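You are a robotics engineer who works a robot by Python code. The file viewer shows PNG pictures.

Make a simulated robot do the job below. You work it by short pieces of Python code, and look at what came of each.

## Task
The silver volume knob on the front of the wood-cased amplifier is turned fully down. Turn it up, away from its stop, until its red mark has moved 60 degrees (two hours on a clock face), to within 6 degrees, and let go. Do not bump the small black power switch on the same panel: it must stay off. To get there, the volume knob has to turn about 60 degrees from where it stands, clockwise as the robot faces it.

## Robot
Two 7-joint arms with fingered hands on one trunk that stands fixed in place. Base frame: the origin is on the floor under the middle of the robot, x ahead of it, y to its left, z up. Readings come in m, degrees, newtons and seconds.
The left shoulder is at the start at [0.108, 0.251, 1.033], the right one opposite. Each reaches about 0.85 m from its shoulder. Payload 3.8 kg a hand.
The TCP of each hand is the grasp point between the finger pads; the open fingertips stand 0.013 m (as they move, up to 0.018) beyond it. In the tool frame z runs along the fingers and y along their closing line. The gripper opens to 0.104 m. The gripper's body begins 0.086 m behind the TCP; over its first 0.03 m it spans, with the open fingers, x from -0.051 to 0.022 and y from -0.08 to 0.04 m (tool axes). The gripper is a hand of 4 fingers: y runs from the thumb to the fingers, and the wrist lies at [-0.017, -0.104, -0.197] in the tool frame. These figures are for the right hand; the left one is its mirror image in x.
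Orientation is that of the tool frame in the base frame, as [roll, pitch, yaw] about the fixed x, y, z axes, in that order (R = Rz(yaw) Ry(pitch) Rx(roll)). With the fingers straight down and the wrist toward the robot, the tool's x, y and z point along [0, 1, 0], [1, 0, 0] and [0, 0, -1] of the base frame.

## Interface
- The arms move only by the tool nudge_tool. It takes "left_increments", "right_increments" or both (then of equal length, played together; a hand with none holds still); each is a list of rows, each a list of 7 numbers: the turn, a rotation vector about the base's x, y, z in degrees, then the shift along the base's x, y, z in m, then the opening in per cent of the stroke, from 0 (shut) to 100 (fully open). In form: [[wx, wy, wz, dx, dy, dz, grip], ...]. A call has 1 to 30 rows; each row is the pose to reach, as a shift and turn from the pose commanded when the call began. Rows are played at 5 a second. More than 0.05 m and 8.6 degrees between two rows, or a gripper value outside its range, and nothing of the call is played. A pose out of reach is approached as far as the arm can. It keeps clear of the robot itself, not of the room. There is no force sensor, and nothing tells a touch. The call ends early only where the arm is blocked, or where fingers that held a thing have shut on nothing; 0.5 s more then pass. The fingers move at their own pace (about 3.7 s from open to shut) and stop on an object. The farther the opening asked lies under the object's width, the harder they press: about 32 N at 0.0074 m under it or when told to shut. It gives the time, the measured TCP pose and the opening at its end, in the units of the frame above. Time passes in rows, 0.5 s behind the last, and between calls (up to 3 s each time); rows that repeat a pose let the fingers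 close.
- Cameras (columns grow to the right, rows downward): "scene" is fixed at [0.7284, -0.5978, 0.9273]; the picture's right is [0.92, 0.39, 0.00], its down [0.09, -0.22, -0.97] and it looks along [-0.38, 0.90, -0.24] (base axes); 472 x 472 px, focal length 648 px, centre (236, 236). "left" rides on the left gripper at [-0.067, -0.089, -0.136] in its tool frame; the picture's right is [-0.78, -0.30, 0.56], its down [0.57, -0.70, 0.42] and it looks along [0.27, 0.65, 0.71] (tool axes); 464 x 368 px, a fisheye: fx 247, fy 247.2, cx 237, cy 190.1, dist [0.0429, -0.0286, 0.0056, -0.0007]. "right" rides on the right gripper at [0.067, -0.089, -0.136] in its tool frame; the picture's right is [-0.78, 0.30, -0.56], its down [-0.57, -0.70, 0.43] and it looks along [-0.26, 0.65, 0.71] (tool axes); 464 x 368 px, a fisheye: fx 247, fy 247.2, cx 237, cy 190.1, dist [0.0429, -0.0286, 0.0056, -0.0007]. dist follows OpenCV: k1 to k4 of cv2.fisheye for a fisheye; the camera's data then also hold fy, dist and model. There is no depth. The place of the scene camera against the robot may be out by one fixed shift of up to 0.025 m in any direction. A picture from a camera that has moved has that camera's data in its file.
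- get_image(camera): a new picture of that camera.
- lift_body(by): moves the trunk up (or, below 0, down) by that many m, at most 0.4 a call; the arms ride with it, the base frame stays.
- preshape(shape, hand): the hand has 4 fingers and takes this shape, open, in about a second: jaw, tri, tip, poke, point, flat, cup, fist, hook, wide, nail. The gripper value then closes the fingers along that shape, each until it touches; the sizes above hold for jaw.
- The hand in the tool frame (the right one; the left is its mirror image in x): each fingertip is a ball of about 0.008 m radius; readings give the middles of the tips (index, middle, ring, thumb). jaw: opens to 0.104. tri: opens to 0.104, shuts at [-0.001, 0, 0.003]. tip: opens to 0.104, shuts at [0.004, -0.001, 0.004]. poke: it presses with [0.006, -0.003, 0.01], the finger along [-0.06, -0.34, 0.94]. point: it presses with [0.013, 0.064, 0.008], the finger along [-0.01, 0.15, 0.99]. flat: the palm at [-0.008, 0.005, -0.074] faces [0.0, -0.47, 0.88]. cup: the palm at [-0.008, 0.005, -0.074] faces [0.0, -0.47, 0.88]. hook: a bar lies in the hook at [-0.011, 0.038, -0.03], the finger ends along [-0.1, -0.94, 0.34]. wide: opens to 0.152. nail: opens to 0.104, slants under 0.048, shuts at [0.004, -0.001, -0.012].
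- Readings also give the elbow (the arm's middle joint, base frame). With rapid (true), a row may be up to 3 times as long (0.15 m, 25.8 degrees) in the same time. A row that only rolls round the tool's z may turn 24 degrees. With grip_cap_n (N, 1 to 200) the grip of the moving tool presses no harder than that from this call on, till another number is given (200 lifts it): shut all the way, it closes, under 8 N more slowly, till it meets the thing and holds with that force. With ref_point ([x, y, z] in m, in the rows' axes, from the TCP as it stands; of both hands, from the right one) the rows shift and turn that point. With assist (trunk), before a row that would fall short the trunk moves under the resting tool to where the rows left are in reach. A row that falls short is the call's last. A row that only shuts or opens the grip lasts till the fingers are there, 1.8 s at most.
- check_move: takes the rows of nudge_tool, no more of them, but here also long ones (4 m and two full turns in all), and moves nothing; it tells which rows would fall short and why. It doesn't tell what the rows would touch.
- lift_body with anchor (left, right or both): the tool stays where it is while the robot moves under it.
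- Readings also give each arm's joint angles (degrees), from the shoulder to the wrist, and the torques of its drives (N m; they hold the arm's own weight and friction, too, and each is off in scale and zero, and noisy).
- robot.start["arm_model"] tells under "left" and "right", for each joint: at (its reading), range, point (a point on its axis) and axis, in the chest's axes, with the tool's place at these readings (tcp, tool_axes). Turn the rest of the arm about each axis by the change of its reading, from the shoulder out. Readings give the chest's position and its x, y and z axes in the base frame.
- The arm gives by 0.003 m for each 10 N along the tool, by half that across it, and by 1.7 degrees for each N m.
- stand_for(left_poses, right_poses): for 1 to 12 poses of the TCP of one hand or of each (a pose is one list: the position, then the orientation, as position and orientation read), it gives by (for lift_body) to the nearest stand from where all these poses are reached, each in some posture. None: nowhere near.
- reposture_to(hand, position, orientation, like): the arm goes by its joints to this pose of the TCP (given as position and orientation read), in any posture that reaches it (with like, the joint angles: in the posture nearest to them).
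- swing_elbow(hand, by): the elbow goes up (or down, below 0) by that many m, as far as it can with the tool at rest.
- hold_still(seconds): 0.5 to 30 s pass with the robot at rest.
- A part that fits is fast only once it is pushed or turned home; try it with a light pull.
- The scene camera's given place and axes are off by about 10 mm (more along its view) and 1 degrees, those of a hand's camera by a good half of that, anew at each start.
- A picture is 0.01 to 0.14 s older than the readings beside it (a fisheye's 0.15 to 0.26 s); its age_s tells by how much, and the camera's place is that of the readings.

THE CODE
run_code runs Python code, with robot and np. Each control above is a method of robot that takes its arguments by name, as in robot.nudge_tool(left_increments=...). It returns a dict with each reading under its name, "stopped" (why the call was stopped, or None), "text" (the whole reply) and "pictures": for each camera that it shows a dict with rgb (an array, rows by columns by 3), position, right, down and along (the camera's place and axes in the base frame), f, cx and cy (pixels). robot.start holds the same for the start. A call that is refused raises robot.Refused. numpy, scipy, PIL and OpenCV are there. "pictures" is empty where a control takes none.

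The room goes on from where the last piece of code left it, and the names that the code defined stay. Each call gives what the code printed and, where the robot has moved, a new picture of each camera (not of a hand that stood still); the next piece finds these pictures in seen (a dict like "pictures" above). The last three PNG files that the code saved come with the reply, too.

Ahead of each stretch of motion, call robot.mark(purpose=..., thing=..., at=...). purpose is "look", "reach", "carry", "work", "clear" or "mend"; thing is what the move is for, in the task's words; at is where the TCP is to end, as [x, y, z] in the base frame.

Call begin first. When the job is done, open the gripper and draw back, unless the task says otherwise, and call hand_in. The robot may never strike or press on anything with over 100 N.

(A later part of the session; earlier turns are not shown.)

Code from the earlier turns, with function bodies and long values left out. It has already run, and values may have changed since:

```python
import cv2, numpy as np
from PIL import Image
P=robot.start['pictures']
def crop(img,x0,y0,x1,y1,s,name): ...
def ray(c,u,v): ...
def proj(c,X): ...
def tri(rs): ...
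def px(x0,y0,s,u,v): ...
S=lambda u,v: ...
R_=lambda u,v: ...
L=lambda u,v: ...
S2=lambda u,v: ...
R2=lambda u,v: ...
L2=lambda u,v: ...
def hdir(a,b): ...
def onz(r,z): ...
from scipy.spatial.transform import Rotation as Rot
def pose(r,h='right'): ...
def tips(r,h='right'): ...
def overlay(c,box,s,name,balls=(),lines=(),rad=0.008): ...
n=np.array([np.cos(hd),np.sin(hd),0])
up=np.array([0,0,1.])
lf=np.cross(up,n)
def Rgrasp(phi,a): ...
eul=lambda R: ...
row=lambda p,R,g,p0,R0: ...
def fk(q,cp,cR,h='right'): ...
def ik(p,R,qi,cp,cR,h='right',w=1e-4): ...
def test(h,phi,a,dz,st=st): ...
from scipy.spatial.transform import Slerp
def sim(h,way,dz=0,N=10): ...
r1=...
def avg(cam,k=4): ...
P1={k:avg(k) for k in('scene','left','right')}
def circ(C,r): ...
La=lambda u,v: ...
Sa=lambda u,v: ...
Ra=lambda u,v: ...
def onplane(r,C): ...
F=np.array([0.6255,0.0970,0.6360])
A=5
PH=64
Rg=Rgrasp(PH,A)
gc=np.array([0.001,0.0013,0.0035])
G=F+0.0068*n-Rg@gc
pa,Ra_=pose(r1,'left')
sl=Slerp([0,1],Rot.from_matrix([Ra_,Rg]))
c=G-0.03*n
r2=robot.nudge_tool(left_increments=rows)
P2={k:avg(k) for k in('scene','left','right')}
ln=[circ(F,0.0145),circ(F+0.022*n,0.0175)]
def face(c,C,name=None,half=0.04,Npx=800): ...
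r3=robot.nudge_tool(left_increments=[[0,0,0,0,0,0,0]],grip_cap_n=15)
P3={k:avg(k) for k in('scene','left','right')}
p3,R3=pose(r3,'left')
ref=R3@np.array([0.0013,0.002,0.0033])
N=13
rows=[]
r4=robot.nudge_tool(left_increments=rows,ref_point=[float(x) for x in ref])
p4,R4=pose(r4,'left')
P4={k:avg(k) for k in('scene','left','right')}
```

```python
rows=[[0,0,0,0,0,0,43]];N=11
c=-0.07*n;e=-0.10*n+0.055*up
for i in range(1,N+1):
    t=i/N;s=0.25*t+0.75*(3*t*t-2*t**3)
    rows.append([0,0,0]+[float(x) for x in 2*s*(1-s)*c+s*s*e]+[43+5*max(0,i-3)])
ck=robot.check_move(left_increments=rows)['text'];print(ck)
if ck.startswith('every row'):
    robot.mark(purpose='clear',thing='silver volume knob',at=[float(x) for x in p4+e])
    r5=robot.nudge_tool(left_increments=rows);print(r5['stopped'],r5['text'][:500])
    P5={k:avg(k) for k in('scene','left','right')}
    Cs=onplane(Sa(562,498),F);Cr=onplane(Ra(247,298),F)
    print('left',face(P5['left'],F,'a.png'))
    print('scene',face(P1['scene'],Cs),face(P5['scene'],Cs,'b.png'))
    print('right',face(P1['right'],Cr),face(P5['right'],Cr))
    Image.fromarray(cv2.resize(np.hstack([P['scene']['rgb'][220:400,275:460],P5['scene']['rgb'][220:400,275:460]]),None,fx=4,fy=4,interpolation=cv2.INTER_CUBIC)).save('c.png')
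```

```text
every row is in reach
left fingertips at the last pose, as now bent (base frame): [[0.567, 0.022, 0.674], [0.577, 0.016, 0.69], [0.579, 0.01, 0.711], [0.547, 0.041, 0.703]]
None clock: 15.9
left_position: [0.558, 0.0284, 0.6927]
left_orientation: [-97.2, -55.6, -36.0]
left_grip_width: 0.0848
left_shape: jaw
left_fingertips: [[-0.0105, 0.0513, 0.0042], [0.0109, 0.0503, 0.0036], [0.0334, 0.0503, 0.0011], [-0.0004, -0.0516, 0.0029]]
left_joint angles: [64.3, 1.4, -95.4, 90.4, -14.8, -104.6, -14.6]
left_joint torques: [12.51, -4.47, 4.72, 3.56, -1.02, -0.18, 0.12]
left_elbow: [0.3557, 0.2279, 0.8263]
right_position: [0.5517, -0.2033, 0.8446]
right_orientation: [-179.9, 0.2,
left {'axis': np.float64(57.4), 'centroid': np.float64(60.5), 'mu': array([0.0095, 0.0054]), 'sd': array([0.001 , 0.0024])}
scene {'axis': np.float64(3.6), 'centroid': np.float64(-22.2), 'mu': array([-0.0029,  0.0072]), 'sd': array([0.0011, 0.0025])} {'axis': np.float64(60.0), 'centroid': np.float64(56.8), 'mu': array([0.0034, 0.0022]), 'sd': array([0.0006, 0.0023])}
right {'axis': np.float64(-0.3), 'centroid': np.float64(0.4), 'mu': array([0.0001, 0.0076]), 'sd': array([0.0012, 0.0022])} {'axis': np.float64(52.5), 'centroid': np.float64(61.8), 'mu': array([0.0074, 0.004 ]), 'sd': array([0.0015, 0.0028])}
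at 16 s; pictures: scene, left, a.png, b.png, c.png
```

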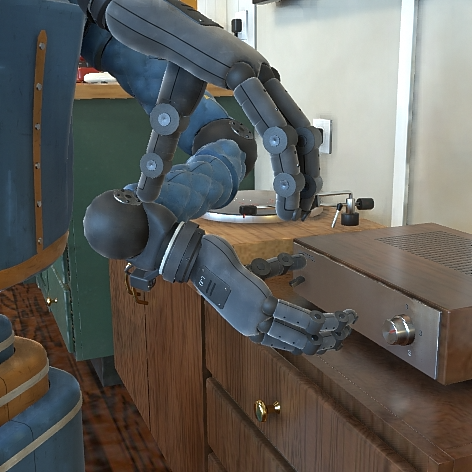

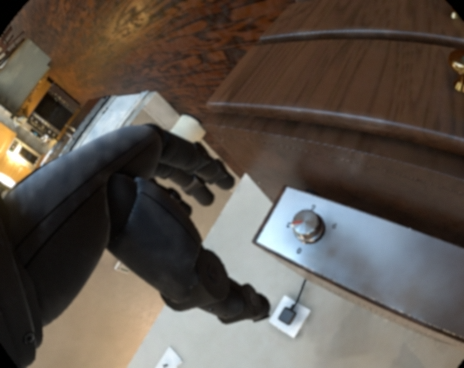

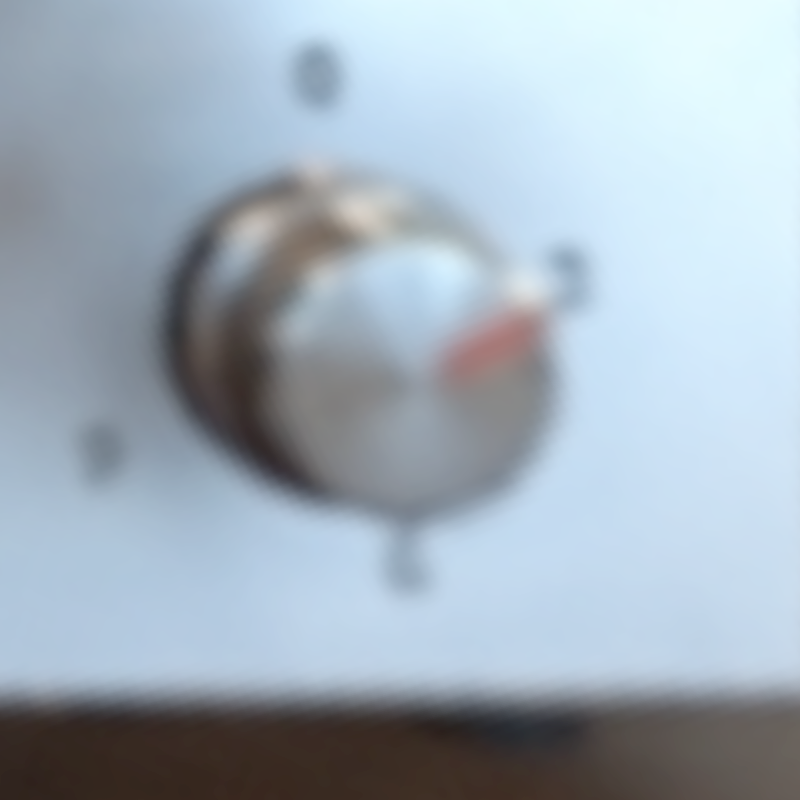

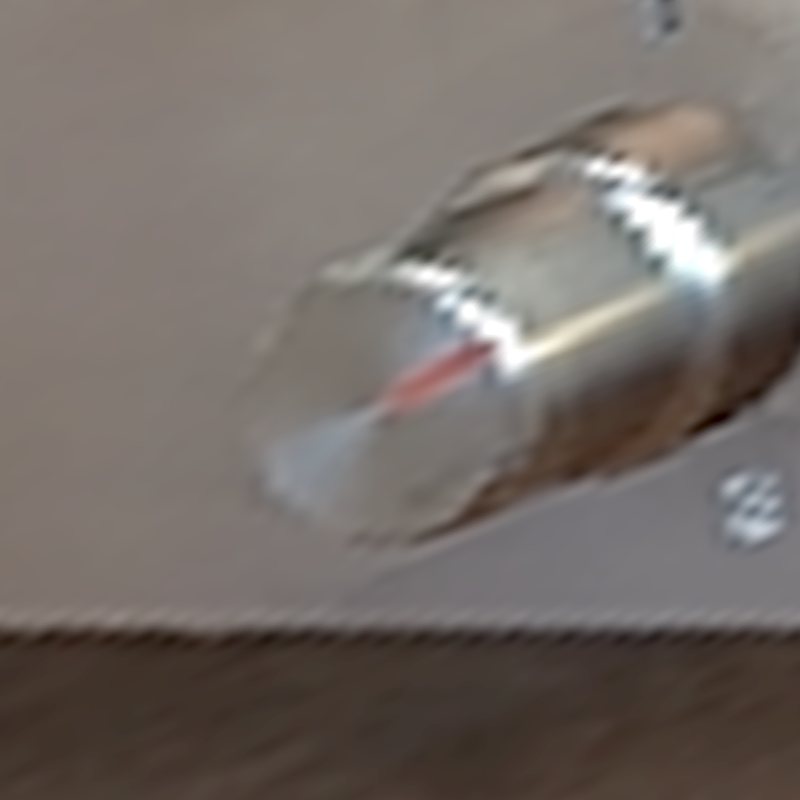

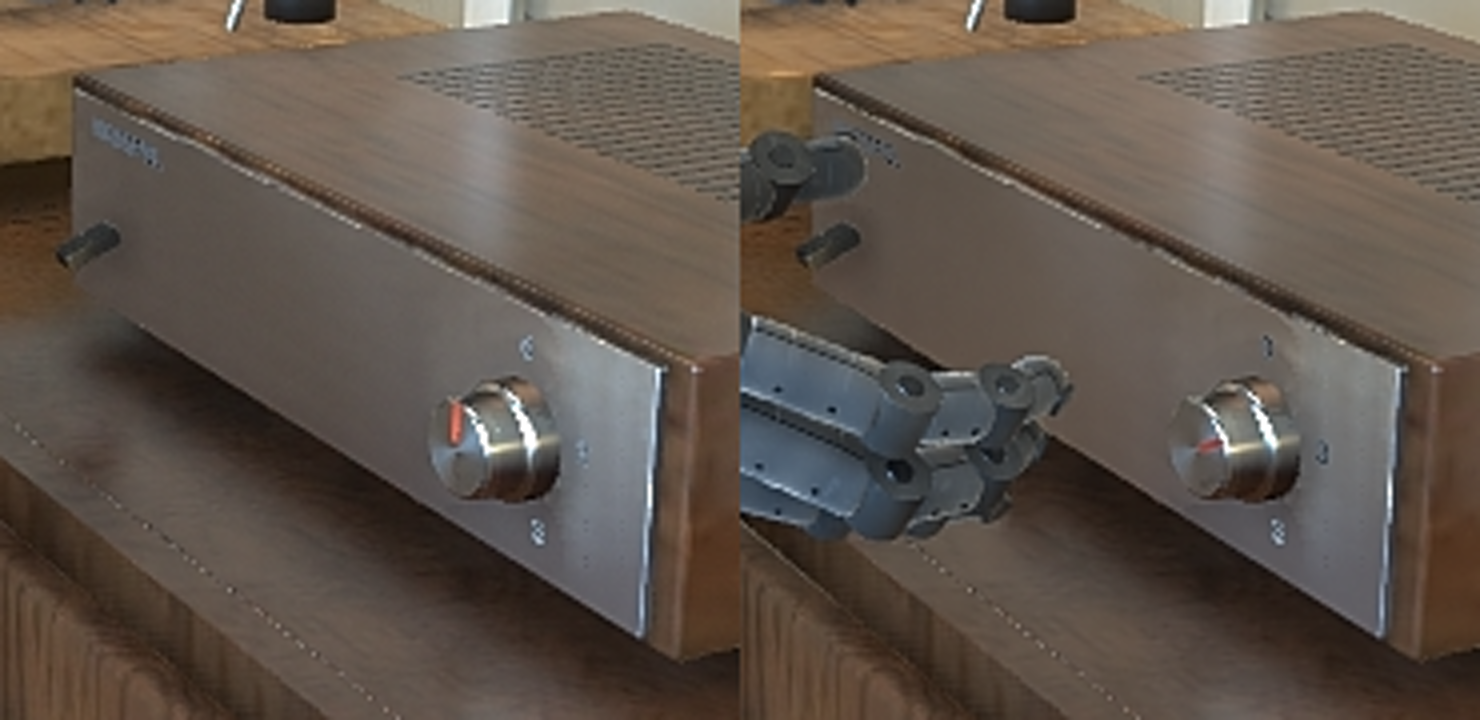

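Request:
hand_in()

```text
Handed in.
```

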